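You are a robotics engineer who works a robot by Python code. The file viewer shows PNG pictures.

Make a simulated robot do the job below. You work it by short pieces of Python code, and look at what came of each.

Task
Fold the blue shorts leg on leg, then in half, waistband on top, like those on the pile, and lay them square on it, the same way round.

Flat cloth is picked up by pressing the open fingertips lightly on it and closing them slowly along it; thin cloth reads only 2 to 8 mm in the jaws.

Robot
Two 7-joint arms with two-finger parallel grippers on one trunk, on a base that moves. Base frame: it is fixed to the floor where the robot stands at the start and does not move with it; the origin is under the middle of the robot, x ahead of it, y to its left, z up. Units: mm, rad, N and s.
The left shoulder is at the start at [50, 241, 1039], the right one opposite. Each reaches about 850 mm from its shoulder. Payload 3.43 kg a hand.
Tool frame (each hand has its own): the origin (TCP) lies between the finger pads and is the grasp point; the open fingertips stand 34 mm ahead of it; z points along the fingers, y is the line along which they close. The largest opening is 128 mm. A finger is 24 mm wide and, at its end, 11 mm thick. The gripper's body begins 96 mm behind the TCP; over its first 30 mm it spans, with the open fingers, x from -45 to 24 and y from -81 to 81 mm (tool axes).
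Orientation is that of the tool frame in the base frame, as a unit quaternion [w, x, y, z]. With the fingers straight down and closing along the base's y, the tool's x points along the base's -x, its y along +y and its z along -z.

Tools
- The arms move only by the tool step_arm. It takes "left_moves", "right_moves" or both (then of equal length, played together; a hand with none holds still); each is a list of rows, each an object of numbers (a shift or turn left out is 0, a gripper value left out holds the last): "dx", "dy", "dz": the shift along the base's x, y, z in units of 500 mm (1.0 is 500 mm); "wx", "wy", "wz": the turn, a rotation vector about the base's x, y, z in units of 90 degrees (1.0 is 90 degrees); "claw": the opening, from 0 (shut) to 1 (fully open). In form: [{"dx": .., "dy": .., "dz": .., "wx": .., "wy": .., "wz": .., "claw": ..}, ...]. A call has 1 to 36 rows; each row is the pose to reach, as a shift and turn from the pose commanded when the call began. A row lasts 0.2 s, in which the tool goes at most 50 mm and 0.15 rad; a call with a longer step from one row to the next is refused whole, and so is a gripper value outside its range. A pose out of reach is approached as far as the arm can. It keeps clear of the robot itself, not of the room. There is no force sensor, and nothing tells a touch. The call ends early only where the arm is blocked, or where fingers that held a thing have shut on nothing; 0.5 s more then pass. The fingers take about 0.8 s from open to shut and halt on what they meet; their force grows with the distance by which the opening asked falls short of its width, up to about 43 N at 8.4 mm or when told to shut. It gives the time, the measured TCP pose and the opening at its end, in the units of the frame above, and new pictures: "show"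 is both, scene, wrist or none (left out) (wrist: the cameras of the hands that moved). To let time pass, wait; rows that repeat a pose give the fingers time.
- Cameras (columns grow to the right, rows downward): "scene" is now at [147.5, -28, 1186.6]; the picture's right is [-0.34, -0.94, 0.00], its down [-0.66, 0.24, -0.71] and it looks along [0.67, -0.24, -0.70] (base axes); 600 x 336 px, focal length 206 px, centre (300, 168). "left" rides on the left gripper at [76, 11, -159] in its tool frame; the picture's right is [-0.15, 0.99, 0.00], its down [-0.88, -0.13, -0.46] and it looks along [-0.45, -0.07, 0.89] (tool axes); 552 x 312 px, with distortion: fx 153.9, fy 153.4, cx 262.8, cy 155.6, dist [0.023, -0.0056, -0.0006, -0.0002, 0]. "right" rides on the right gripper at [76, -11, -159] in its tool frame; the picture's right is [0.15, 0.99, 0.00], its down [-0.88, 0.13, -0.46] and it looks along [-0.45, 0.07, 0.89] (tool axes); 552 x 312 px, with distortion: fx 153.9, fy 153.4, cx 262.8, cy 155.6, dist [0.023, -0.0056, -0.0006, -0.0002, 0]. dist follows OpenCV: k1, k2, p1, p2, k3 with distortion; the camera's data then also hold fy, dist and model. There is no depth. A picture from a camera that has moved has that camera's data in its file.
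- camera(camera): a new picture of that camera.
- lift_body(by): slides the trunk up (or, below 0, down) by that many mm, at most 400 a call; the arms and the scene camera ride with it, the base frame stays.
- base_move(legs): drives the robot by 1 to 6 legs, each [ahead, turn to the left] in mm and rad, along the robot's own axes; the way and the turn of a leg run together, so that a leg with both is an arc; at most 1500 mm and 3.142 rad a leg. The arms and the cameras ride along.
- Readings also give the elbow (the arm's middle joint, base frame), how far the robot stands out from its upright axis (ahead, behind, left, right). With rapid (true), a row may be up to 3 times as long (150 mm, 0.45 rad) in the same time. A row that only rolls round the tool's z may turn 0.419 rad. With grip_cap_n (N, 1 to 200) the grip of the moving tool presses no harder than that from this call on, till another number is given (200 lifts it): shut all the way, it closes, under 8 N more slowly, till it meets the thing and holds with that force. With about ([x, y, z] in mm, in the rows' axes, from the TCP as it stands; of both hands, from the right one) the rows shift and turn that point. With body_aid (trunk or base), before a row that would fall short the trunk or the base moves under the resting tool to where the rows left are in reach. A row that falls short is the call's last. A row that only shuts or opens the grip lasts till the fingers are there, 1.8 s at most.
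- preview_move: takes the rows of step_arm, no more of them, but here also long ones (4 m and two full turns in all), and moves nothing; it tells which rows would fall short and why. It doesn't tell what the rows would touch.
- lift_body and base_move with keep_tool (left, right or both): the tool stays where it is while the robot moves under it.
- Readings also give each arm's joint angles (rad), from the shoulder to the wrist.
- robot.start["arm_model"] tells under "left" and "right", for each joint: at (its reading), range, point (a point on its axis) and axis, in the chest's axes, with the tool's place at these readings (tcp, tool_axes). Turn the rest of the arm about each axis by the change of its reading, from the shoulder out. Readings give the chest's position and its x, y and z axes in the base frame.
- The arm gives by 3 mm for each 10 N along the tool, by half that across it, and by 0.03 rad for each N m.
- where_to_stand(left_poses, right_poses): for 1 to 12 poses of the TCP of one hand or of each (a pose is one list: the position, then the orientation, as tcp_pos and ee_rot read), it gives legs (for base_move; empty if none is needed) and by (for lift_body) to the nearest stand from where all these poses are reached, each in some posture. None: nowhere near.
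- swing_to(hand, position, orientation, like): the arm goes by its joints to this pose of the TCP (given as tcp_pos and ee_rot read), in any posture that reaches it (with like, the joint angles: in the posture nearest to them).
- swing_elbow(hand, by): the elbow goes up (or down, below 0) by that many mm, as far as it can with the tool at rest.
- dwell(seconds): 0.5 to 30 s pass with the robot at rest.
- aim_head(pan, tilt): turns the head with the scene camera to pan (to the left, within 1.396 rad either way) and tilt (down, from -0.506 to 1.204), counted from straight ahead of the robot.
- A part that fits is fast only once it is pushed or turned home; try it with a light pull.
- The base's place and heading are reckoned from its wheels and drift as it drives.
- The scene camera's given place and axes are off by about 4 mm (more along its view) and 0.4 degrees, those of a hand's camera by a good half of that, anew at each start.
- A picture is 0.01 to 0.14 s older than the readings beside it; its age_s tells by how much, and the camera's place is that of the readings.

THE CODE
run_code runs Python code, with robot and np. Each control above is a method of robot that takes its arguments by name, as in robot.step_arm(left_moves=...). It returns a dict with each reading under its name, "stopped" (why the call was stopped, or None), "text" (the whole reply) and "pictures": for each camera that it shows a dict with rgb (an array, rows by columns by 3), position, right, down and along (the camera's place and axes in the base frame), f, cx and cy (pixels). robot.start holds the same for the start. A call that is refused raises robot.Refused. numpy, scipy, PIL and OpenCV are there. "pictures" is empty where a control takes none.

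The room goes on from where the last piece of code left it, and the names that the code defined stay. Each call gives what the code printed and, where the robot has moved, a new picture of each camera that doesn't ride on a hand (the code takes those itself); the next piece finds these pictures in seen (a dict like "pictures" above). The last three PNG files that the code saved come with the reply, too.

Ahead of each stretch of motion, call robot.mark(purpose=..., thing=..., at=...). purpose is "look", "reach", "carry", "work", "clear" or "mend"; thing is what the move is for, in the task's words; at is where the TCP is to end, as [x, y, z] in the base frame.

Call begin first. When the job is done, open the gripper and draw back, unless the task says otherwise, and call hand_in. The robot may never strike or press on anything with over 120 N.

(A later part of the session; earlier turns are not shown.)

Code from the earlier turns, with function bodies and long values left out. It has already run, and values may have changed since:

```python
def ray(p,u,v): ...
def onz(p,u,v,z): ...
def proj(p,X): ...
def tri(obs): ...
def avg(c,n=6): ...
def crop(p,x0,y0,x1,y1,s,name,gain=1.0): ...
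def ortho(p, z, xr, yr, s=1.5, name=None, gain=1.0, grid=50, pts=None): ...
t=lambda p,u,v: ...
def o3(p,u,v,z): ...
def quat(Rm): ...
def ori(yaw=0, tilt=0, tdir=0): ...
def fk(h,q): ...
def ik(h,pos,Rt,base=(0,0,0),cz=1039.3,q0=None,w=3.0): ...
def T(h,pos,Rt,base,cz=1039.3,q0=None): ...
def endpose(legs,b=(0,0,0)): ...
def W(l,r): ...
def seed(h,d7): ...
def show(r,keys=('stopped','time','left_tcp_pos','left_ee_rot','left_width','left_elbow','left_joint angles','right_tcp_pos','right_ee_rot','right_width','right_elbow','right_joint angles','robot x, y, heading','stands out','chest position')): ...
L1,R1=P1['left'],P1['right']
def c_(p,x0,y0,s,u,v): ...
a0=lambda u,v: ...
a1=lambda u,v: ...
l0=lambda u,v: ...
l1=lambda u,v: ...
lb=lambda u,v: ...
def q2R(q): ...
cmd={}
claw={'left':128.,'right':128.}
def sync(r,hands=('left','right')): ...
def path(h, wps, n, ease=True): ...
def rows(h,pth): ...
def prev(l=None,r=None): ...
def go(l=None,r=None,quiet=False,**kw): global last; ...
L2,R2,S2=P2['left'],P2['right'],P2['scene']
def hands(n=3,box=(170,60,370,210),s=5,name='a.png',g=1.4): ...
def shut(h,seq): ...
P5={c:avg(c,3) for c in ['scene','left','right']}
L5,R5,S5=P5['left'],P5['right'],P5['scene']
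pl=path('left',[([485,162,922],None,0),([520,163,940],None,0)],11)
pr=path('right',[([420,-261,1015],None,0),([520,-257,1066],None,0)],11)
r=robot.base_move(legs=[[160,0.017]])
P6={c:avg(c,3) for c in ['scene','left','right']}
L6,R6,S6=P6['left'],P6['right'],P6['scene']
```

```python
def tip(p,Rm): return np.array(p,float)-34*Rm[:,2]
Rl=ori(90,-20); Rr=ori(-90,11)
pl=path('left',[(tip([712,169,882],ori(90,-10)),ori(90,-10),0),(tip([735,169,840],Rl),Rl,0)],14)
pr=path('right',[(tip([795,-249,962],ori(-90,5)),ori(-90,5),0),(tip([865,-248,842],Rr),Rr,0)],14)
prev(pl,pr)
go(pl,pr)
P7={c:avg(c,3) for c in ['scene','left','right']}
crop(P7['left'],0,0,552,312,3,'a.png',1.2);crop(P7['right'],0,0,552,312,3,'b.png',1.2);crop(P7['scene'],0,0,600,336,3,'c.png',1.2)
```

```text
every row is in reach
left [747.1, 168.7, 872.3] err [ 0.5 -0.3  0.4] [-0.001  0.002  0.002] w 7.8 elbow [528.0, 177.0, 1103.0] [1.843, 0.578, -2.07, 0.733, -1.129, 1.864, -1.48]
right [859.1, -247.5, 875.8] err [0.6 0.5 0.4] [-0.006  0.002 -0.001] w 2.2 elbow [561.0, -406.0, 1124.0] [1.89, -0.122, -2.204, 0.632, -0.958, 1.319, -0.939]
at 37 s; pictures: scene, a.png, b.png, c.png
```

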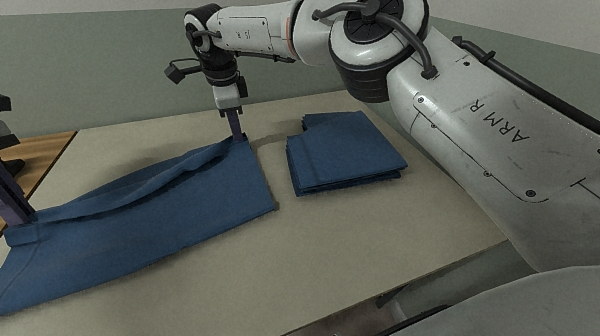

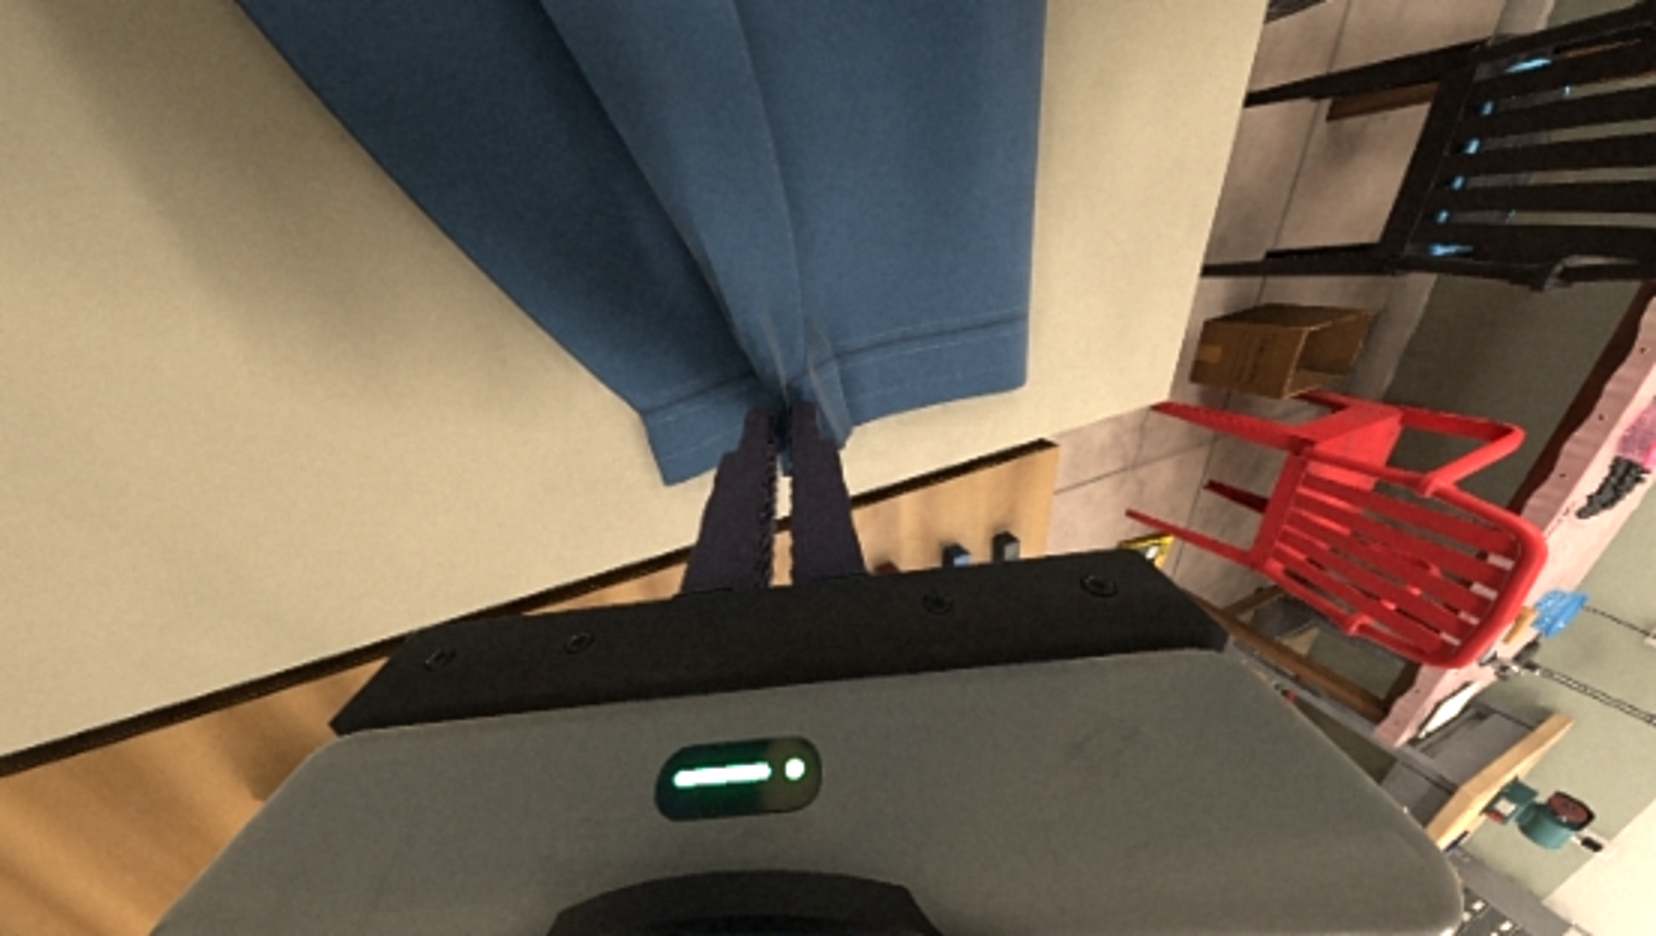

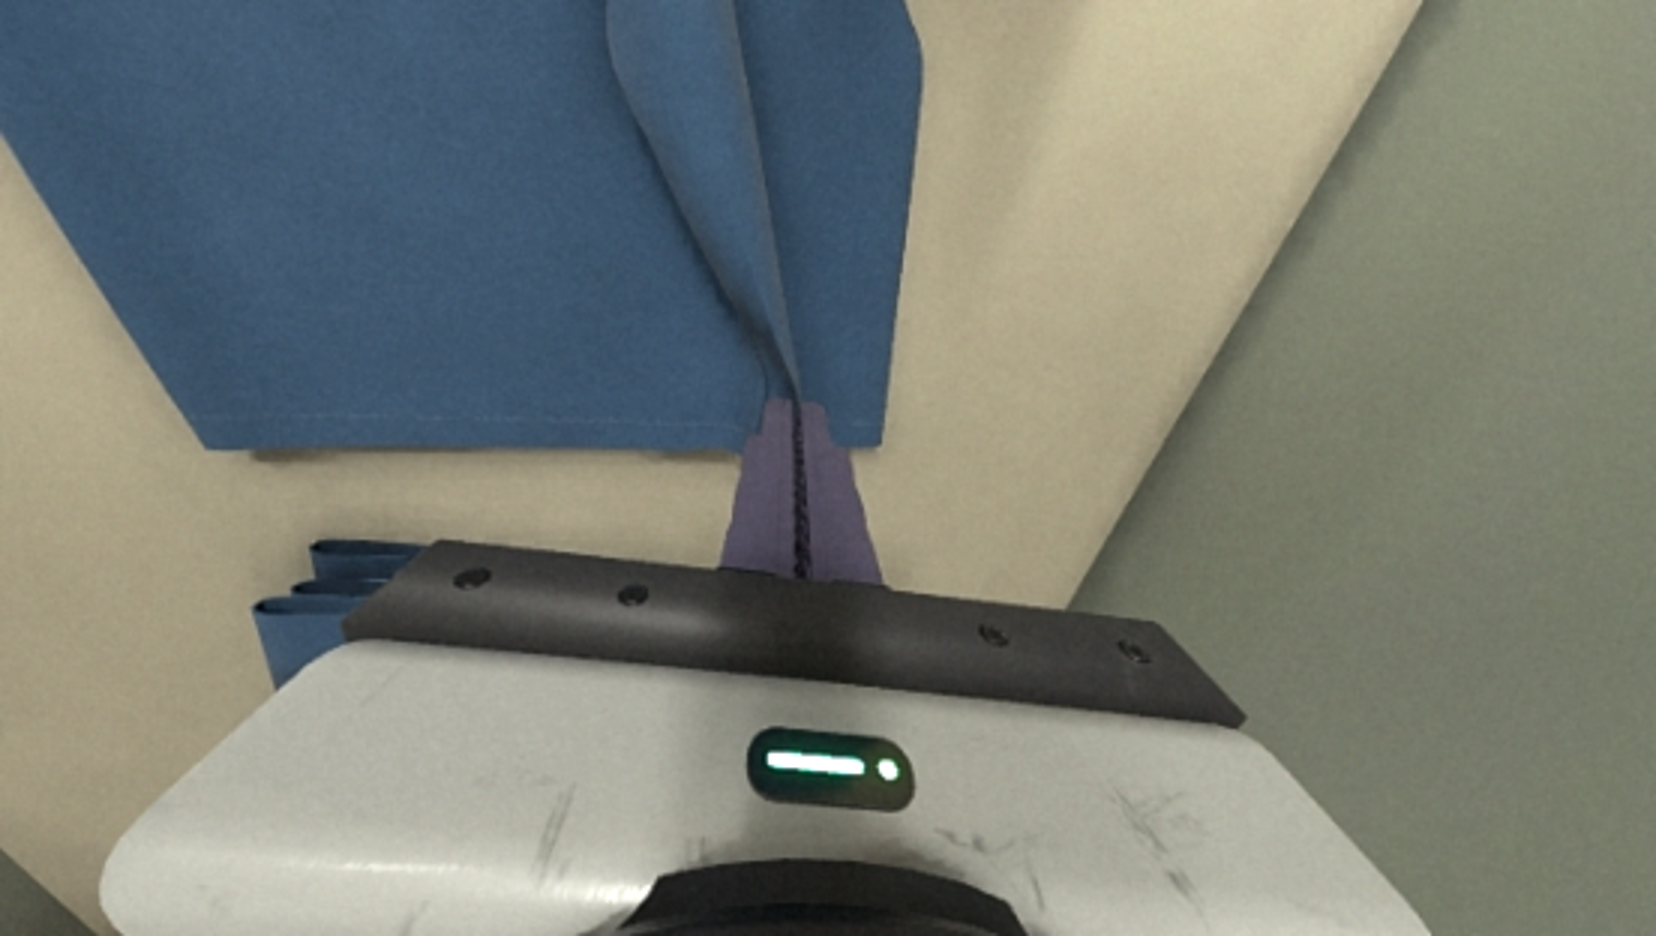

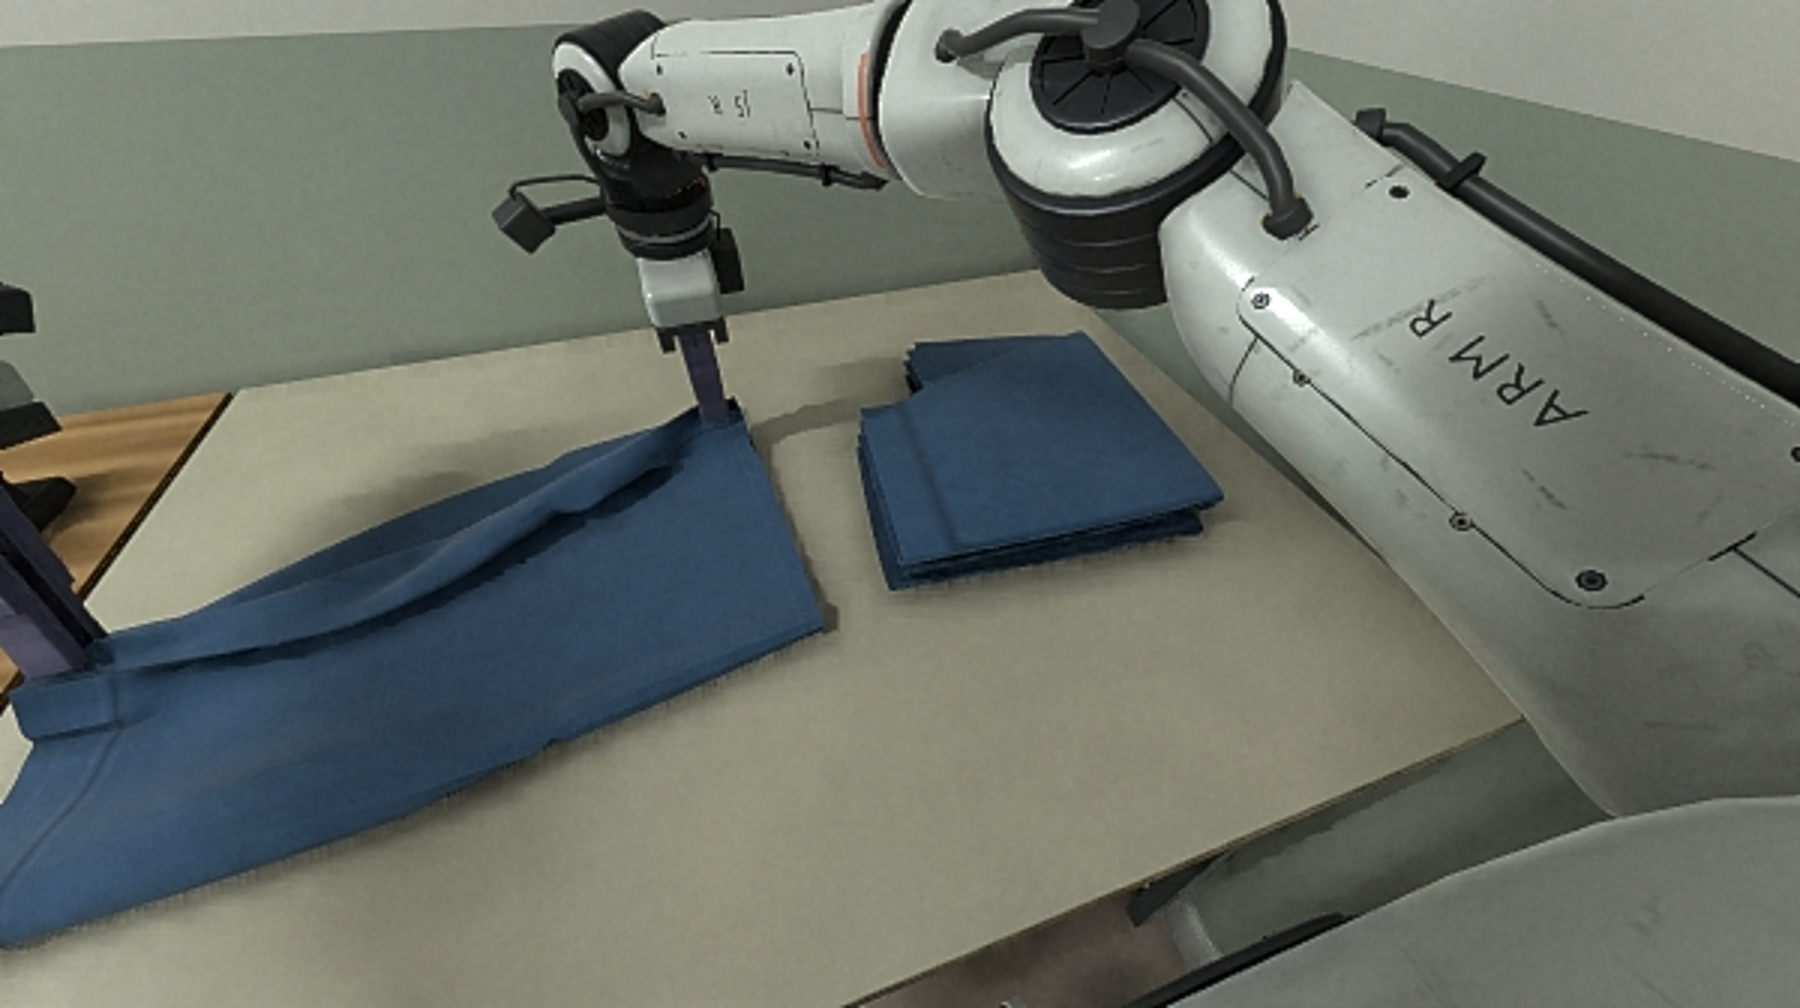

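```python
robot.mark(purpose='clear',thing='blue shorts, side seam',at=[890,-248,885])
go(shut('left',[30,66]),shut('right',[30,66]))
P8={c:avg(c,3) for c in ['scene','left','right']}
crop(P8['left'],100,0,450,220,4,'a.png',1.3);crop(P8['right'],100,0,450,220,4,'b.png',1.3);crop(P8['scene'],0,90,330,336,5,'c.png',1.4)
```

```text
left [747.2, 169.0, 872.3] err [0.6 0.  0.4] [0.    0.001 0.001] w 65.7 elbow [528.0, 177.0, 1103.0] [1.843, 0.578, -2.07, 0.735, -1.129, 1.862, -1.478]
right [858.5, -248.3, 875.8] err [-0.  -0.3  0.4] [ 0.     0.002 -0.   ] w 66.3 elbow [561.0, -410.0, 1126.0] [1.895, -0.11, -2.203, 0.653, -0.96, 1.311, -0.932]
at 38 s; pictures: scene, a.png, b.png, c.png
```

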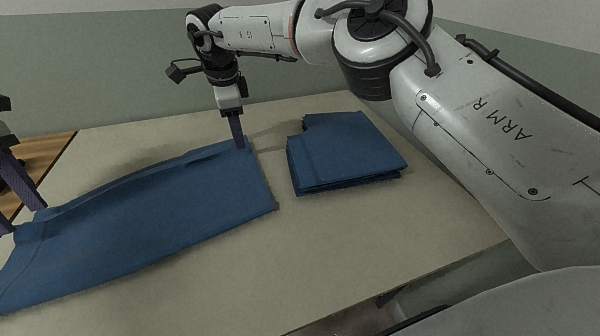

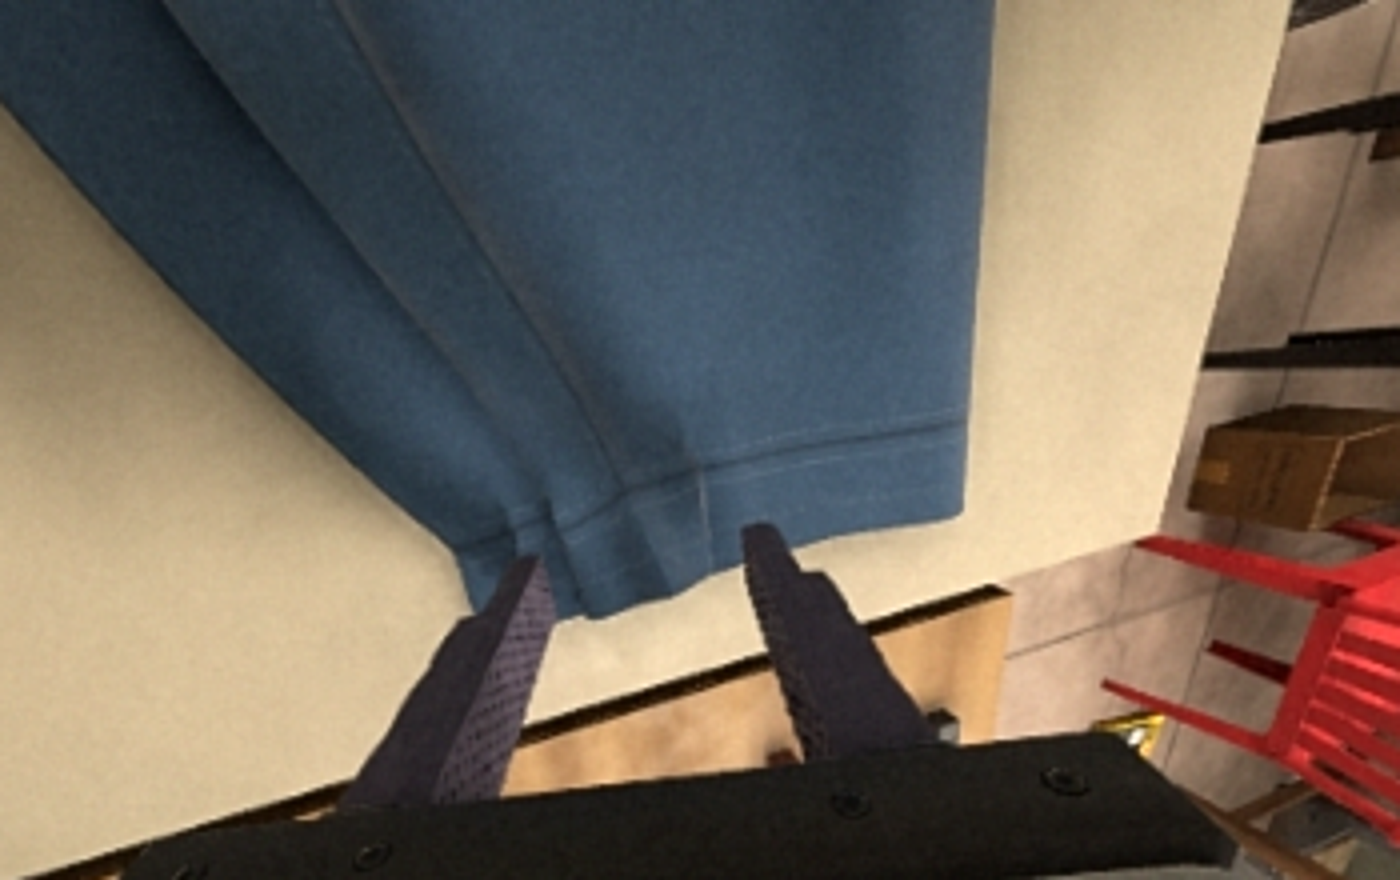

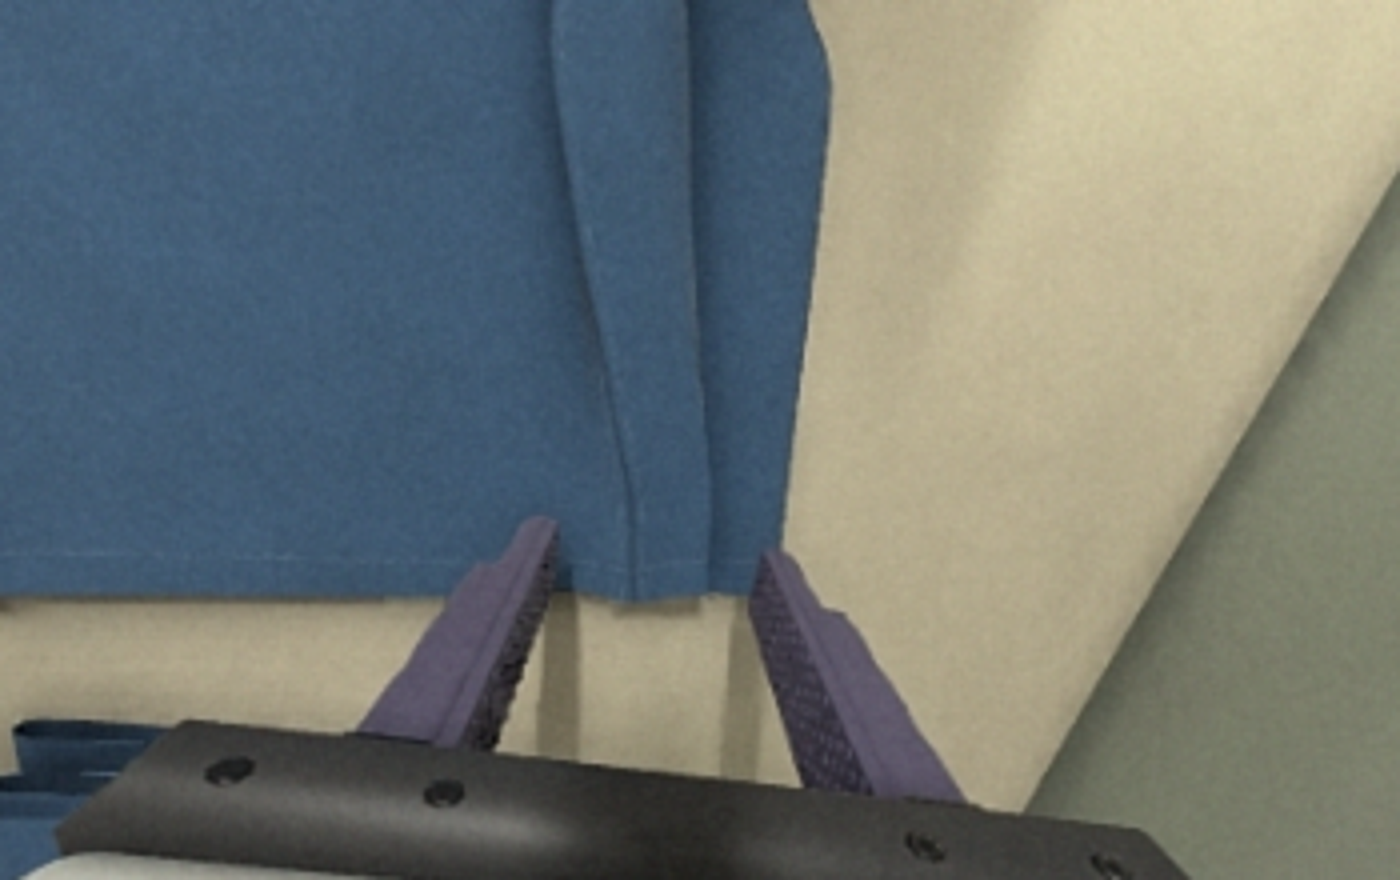

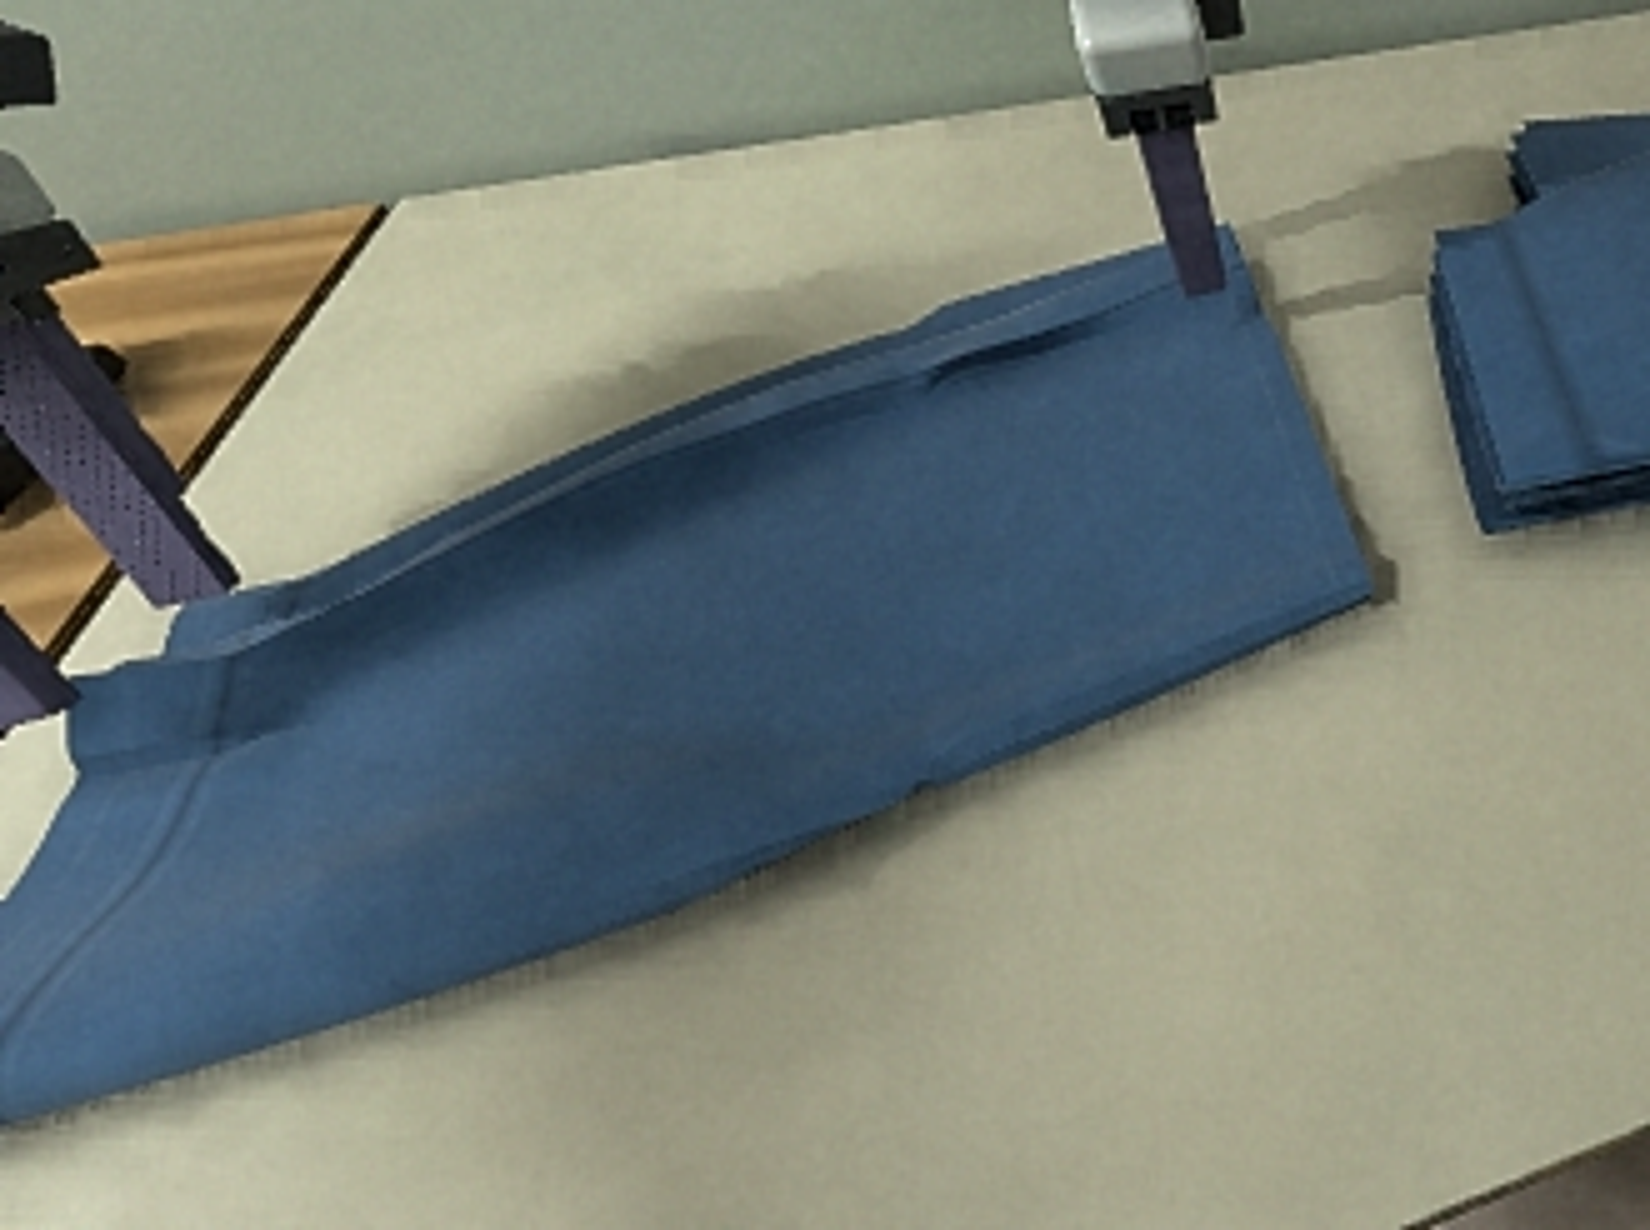

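```python
P8={c:avg(c,8) for c in ['scene','left','right']}
L8,R8,S8=P8['left'],P8['right'],P8['scene']
crop(S8,0,185,90,265,14,'a.png',2.0)
crop(L8,195,95,315,175,12,'b.png',1.8)
crop(S8,160,125,270,185,14,'c.png',2.0)
```

```text
at 38 s; pictures: a.png, b.png, c.png
```

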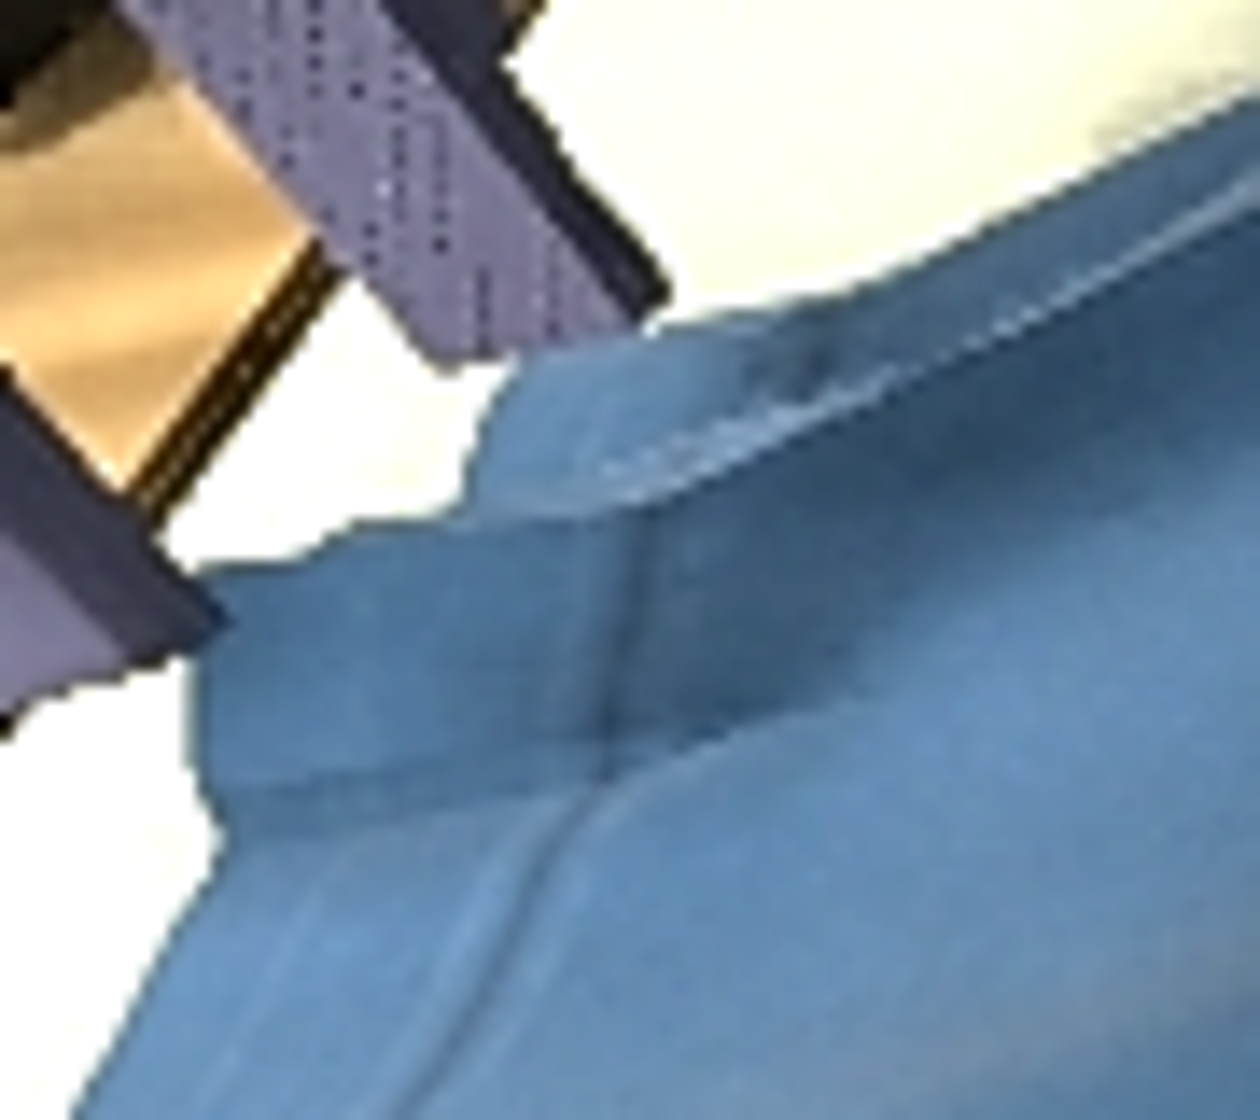

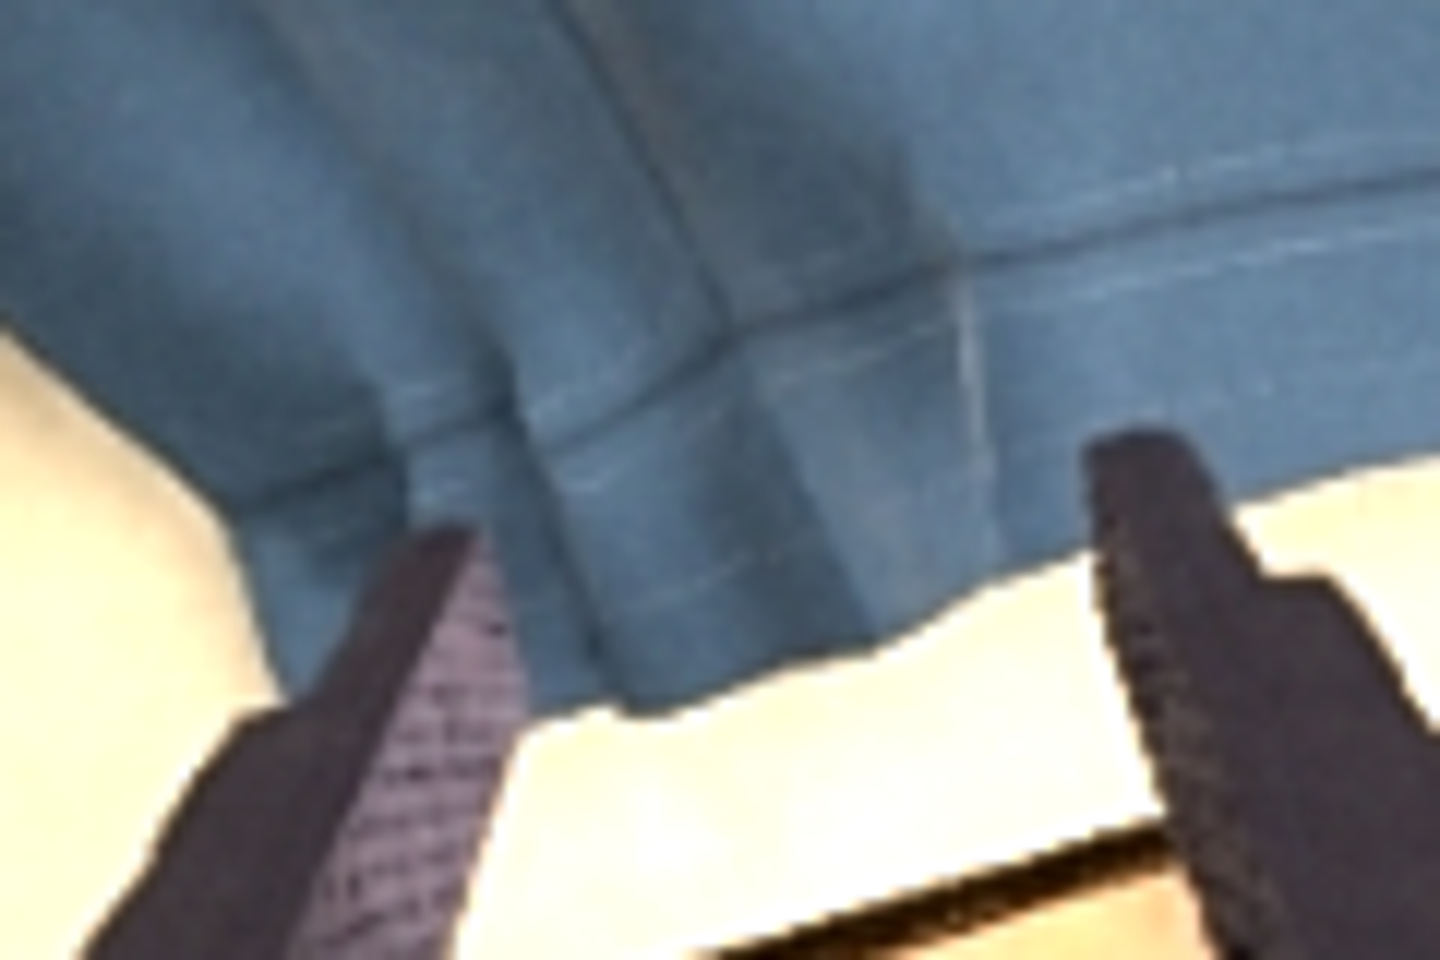

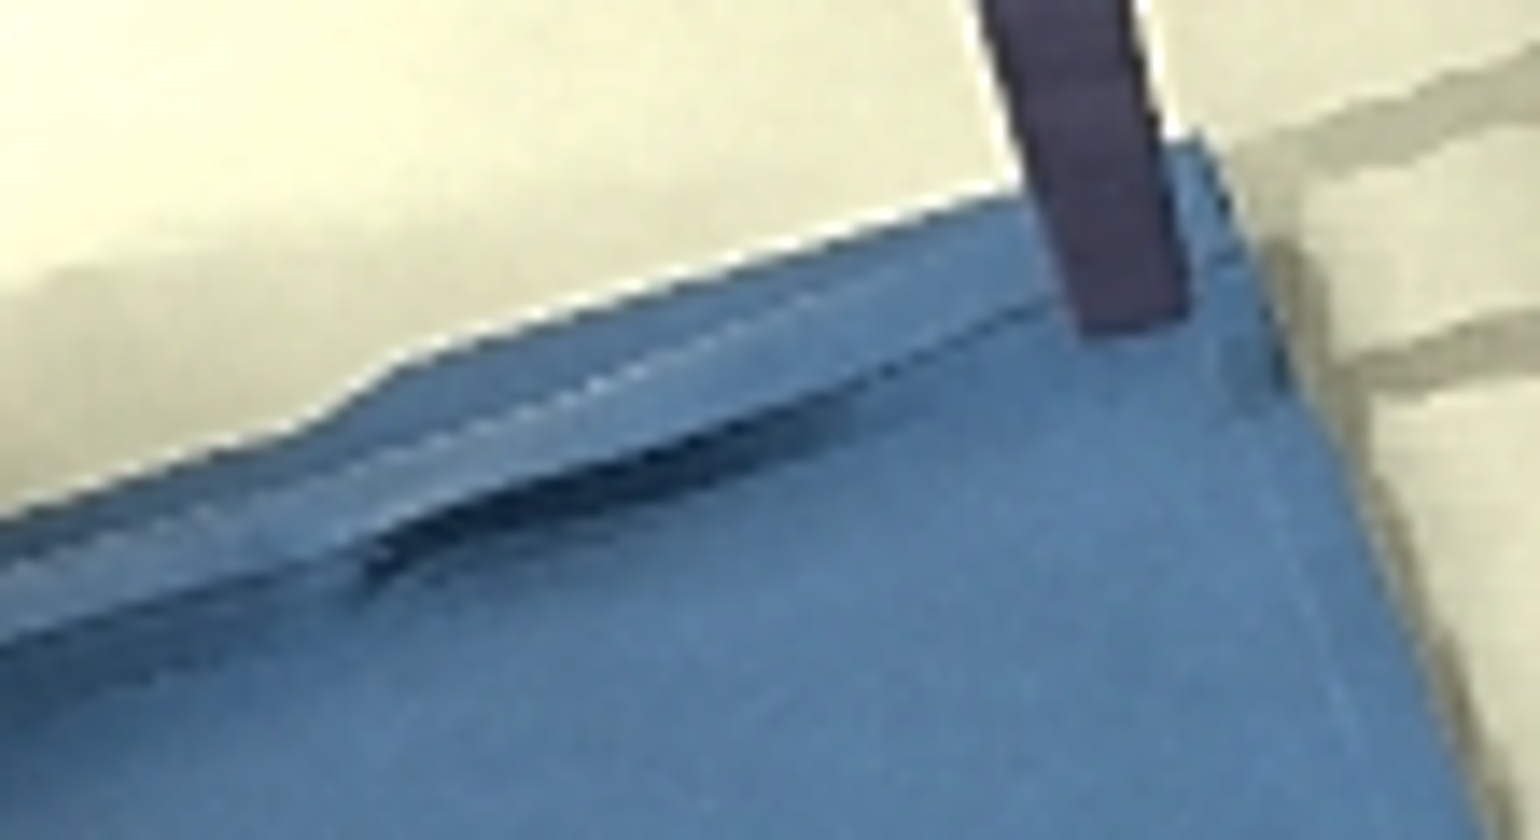

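```python
la=lambda u,v:c_(L8,195,95,12,u,v); sa=lambda u,v:c_(S8,0,185,14,u,v); sc=lambda u,v:c_(S8,160,125,14,u,v); ra=lambda u,v:c_(R8,100,0,4,u,v)
print('seam at band',tri([la(730,330),sa(645,508)]))
print('kink',tri([la(965,265),sa(605,775)]),tri([la(998,575),sa(220,840)]))
print('lower far seam',tri([la(230,512),sa(825,305)]))
for z in (815,825,835): print(z,[onz(*la(*uv),z).round(0).tolist() for uv in ((535,455),(505,410),(400,450),(875,655),(620,712))])
print('hem flap corner',tri([ra(633,598),sc(1235,255)]),'notch',tri([ra(553,60),sc(450,515)]))
for z in (815,825,835): print(z,[onz(*ra(*uv),z).round(0).tolist() for uv in ((633,598),(710,595),(553,60),(690,60),(783,550))])
def tips(h):
    p,Rm=cmd[h]; return [(p+34*Rm[:,2]+s*claw[h]/2*Rm[:,1]).round(0) for s in (-1,1)]
print(tips('left'),tips('right'))
ortho(S8,815,(540,960),(-320,220),2.6,'a.png',1.7,grid=25)
```

```text
seam at band (array([737. , 147.1, 827. ]), [3.2, 3.2])
kink (array([702.5, 148.9, 812.9]), [2.3, 2.3]) (array([704.7, 188.7, 816.8]), [1.8, 1.8])
lower far seam (array([794.6, 160.7, 806.1]), [4.0, 4.0])
815 [[762.0, 157.0, 815.0], [764.0, 151.0, 815.0], [777.0, 152.0, 815.0], [724.0, 194.0, 815.0], [758.0, 192.0, 815.0]]
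825 [[763.0, 154.0, 825.0], [765.0, 148.0, 825.0], [777.0, 149.0, 825.0], [727.0, 189.0, 825.0], [760.0, 187.0, 825.0]]
835 [[765.0, 151.0, 835.0], [767.0, 145.0, 835.0], [778.0, 147.0, 835.0], [730.0, 184.0, 835.0], [762.0, 182.0, 835.0]]
hem flap corner (array([ 864.1, -268.6,  819.3]), [2.5, 2.5]) notch (array([ 823.4, -119.5,  826.1]), [2.0, 2.0])
815 [[866.0, -273.0, 815.0], [898.0, -270.0, 815.0], [824.0, -119.0, 815.0], [860.0, -112.0, 815.0], [924.0, -249.0, 815.0]]
825 [[864.0, -269.0, 825.0], [894.0, -266.0, 825.0], [824.0, -121.0, 825.0], [858.0, -114.0, 825.0], [919.0, -245.0, 825.0]]
835 [[862.0, -264.0, 835.0], [890.0, -261.0, 835.0], [823.0, -124.0, 835.0], [856.0, -117.0, 835.0], [914.0, -242.0, 835.0]]
[array([766., 169., 829.]), array([704., 169., 851.])] [array([ 833., -248.,  836.]), array([ 897., -248.,  848.])]
at 38 s; pictures: a.png
```

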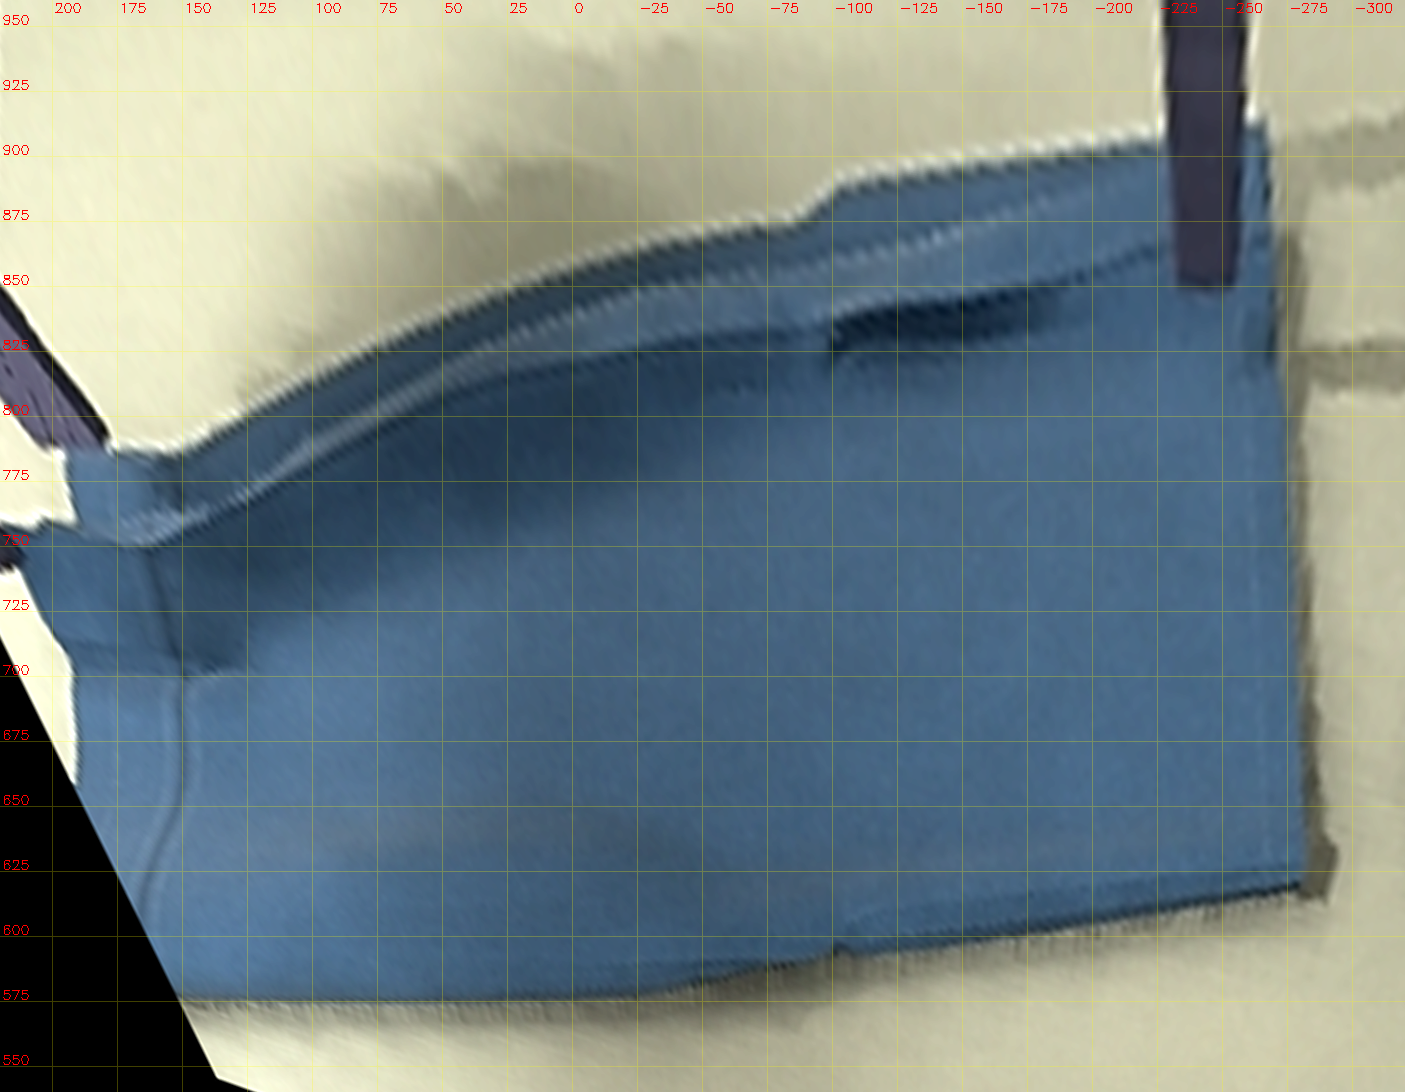

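```python
def nearf(x,y,z,yaw,lean,op):
    Rm=ori(yaw,lean); yv=Rm[:,1]*np.sign(Rm[0,1])
    return (np.array([x,y,z])+yv*op/2-34*Rm[:,2],Rm,op)
pl=path('left',[nearf(698,166,834,90,-4,76),nearf(704,163,812,90,10,76),nearf(738,163,811,90,10,70),nearf(772,163,811,90,10,60),nearf(806,163,812,90,10,50)],20,ease=False)
pr=path('right',[nearf(835,-246,823,-90,13,60),nearf(843,-243,811,-90,15,54),nearf(872,-243,811,-90,19,50),nearf(902,-242,812,-90,25,50),nearf(932,-241,814,-90,32,50)],20,ease=False)
prev(pl,pr)
robot.mark(purpose='mend',thing='blue shorts: brush the turned-up side seam flat',at=[935,-241,856])
go(pl,pr)
P9={c:avg(c,4) for c in ['scene','left','right']}
crop(P9['left'],100,0,450,220,4,'a.png',1.3);crop(P9['right'],100,0,450,220,4,'b.png',1.3);crop(P9['scene'],0,90,330,336,5,'c.png',1.5)
```

```text
every row is in reach
left [824.5, 162.7, 850.2] err [-0.2 -0.3  0.4] [-0.006 -0.001 -0.002] w 49.9 elbow [490.0, 226.0, 1106.0] [1.895, 0.775, -2.028, 1.119, -1.309, 1.304, -1.29]
right [934.9, -241.2, 855.6] err [-0.3 -0.2 -0.5] [ 0. -0. -0.] w 51.5 elbow [567.0, -412.0, 1102.0] [1.815, -0.103, -2.189, 0.707, -1.325, 0.96, -0.738]
at 43 s; pictures: scene, a.png, b.png, c.png
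```

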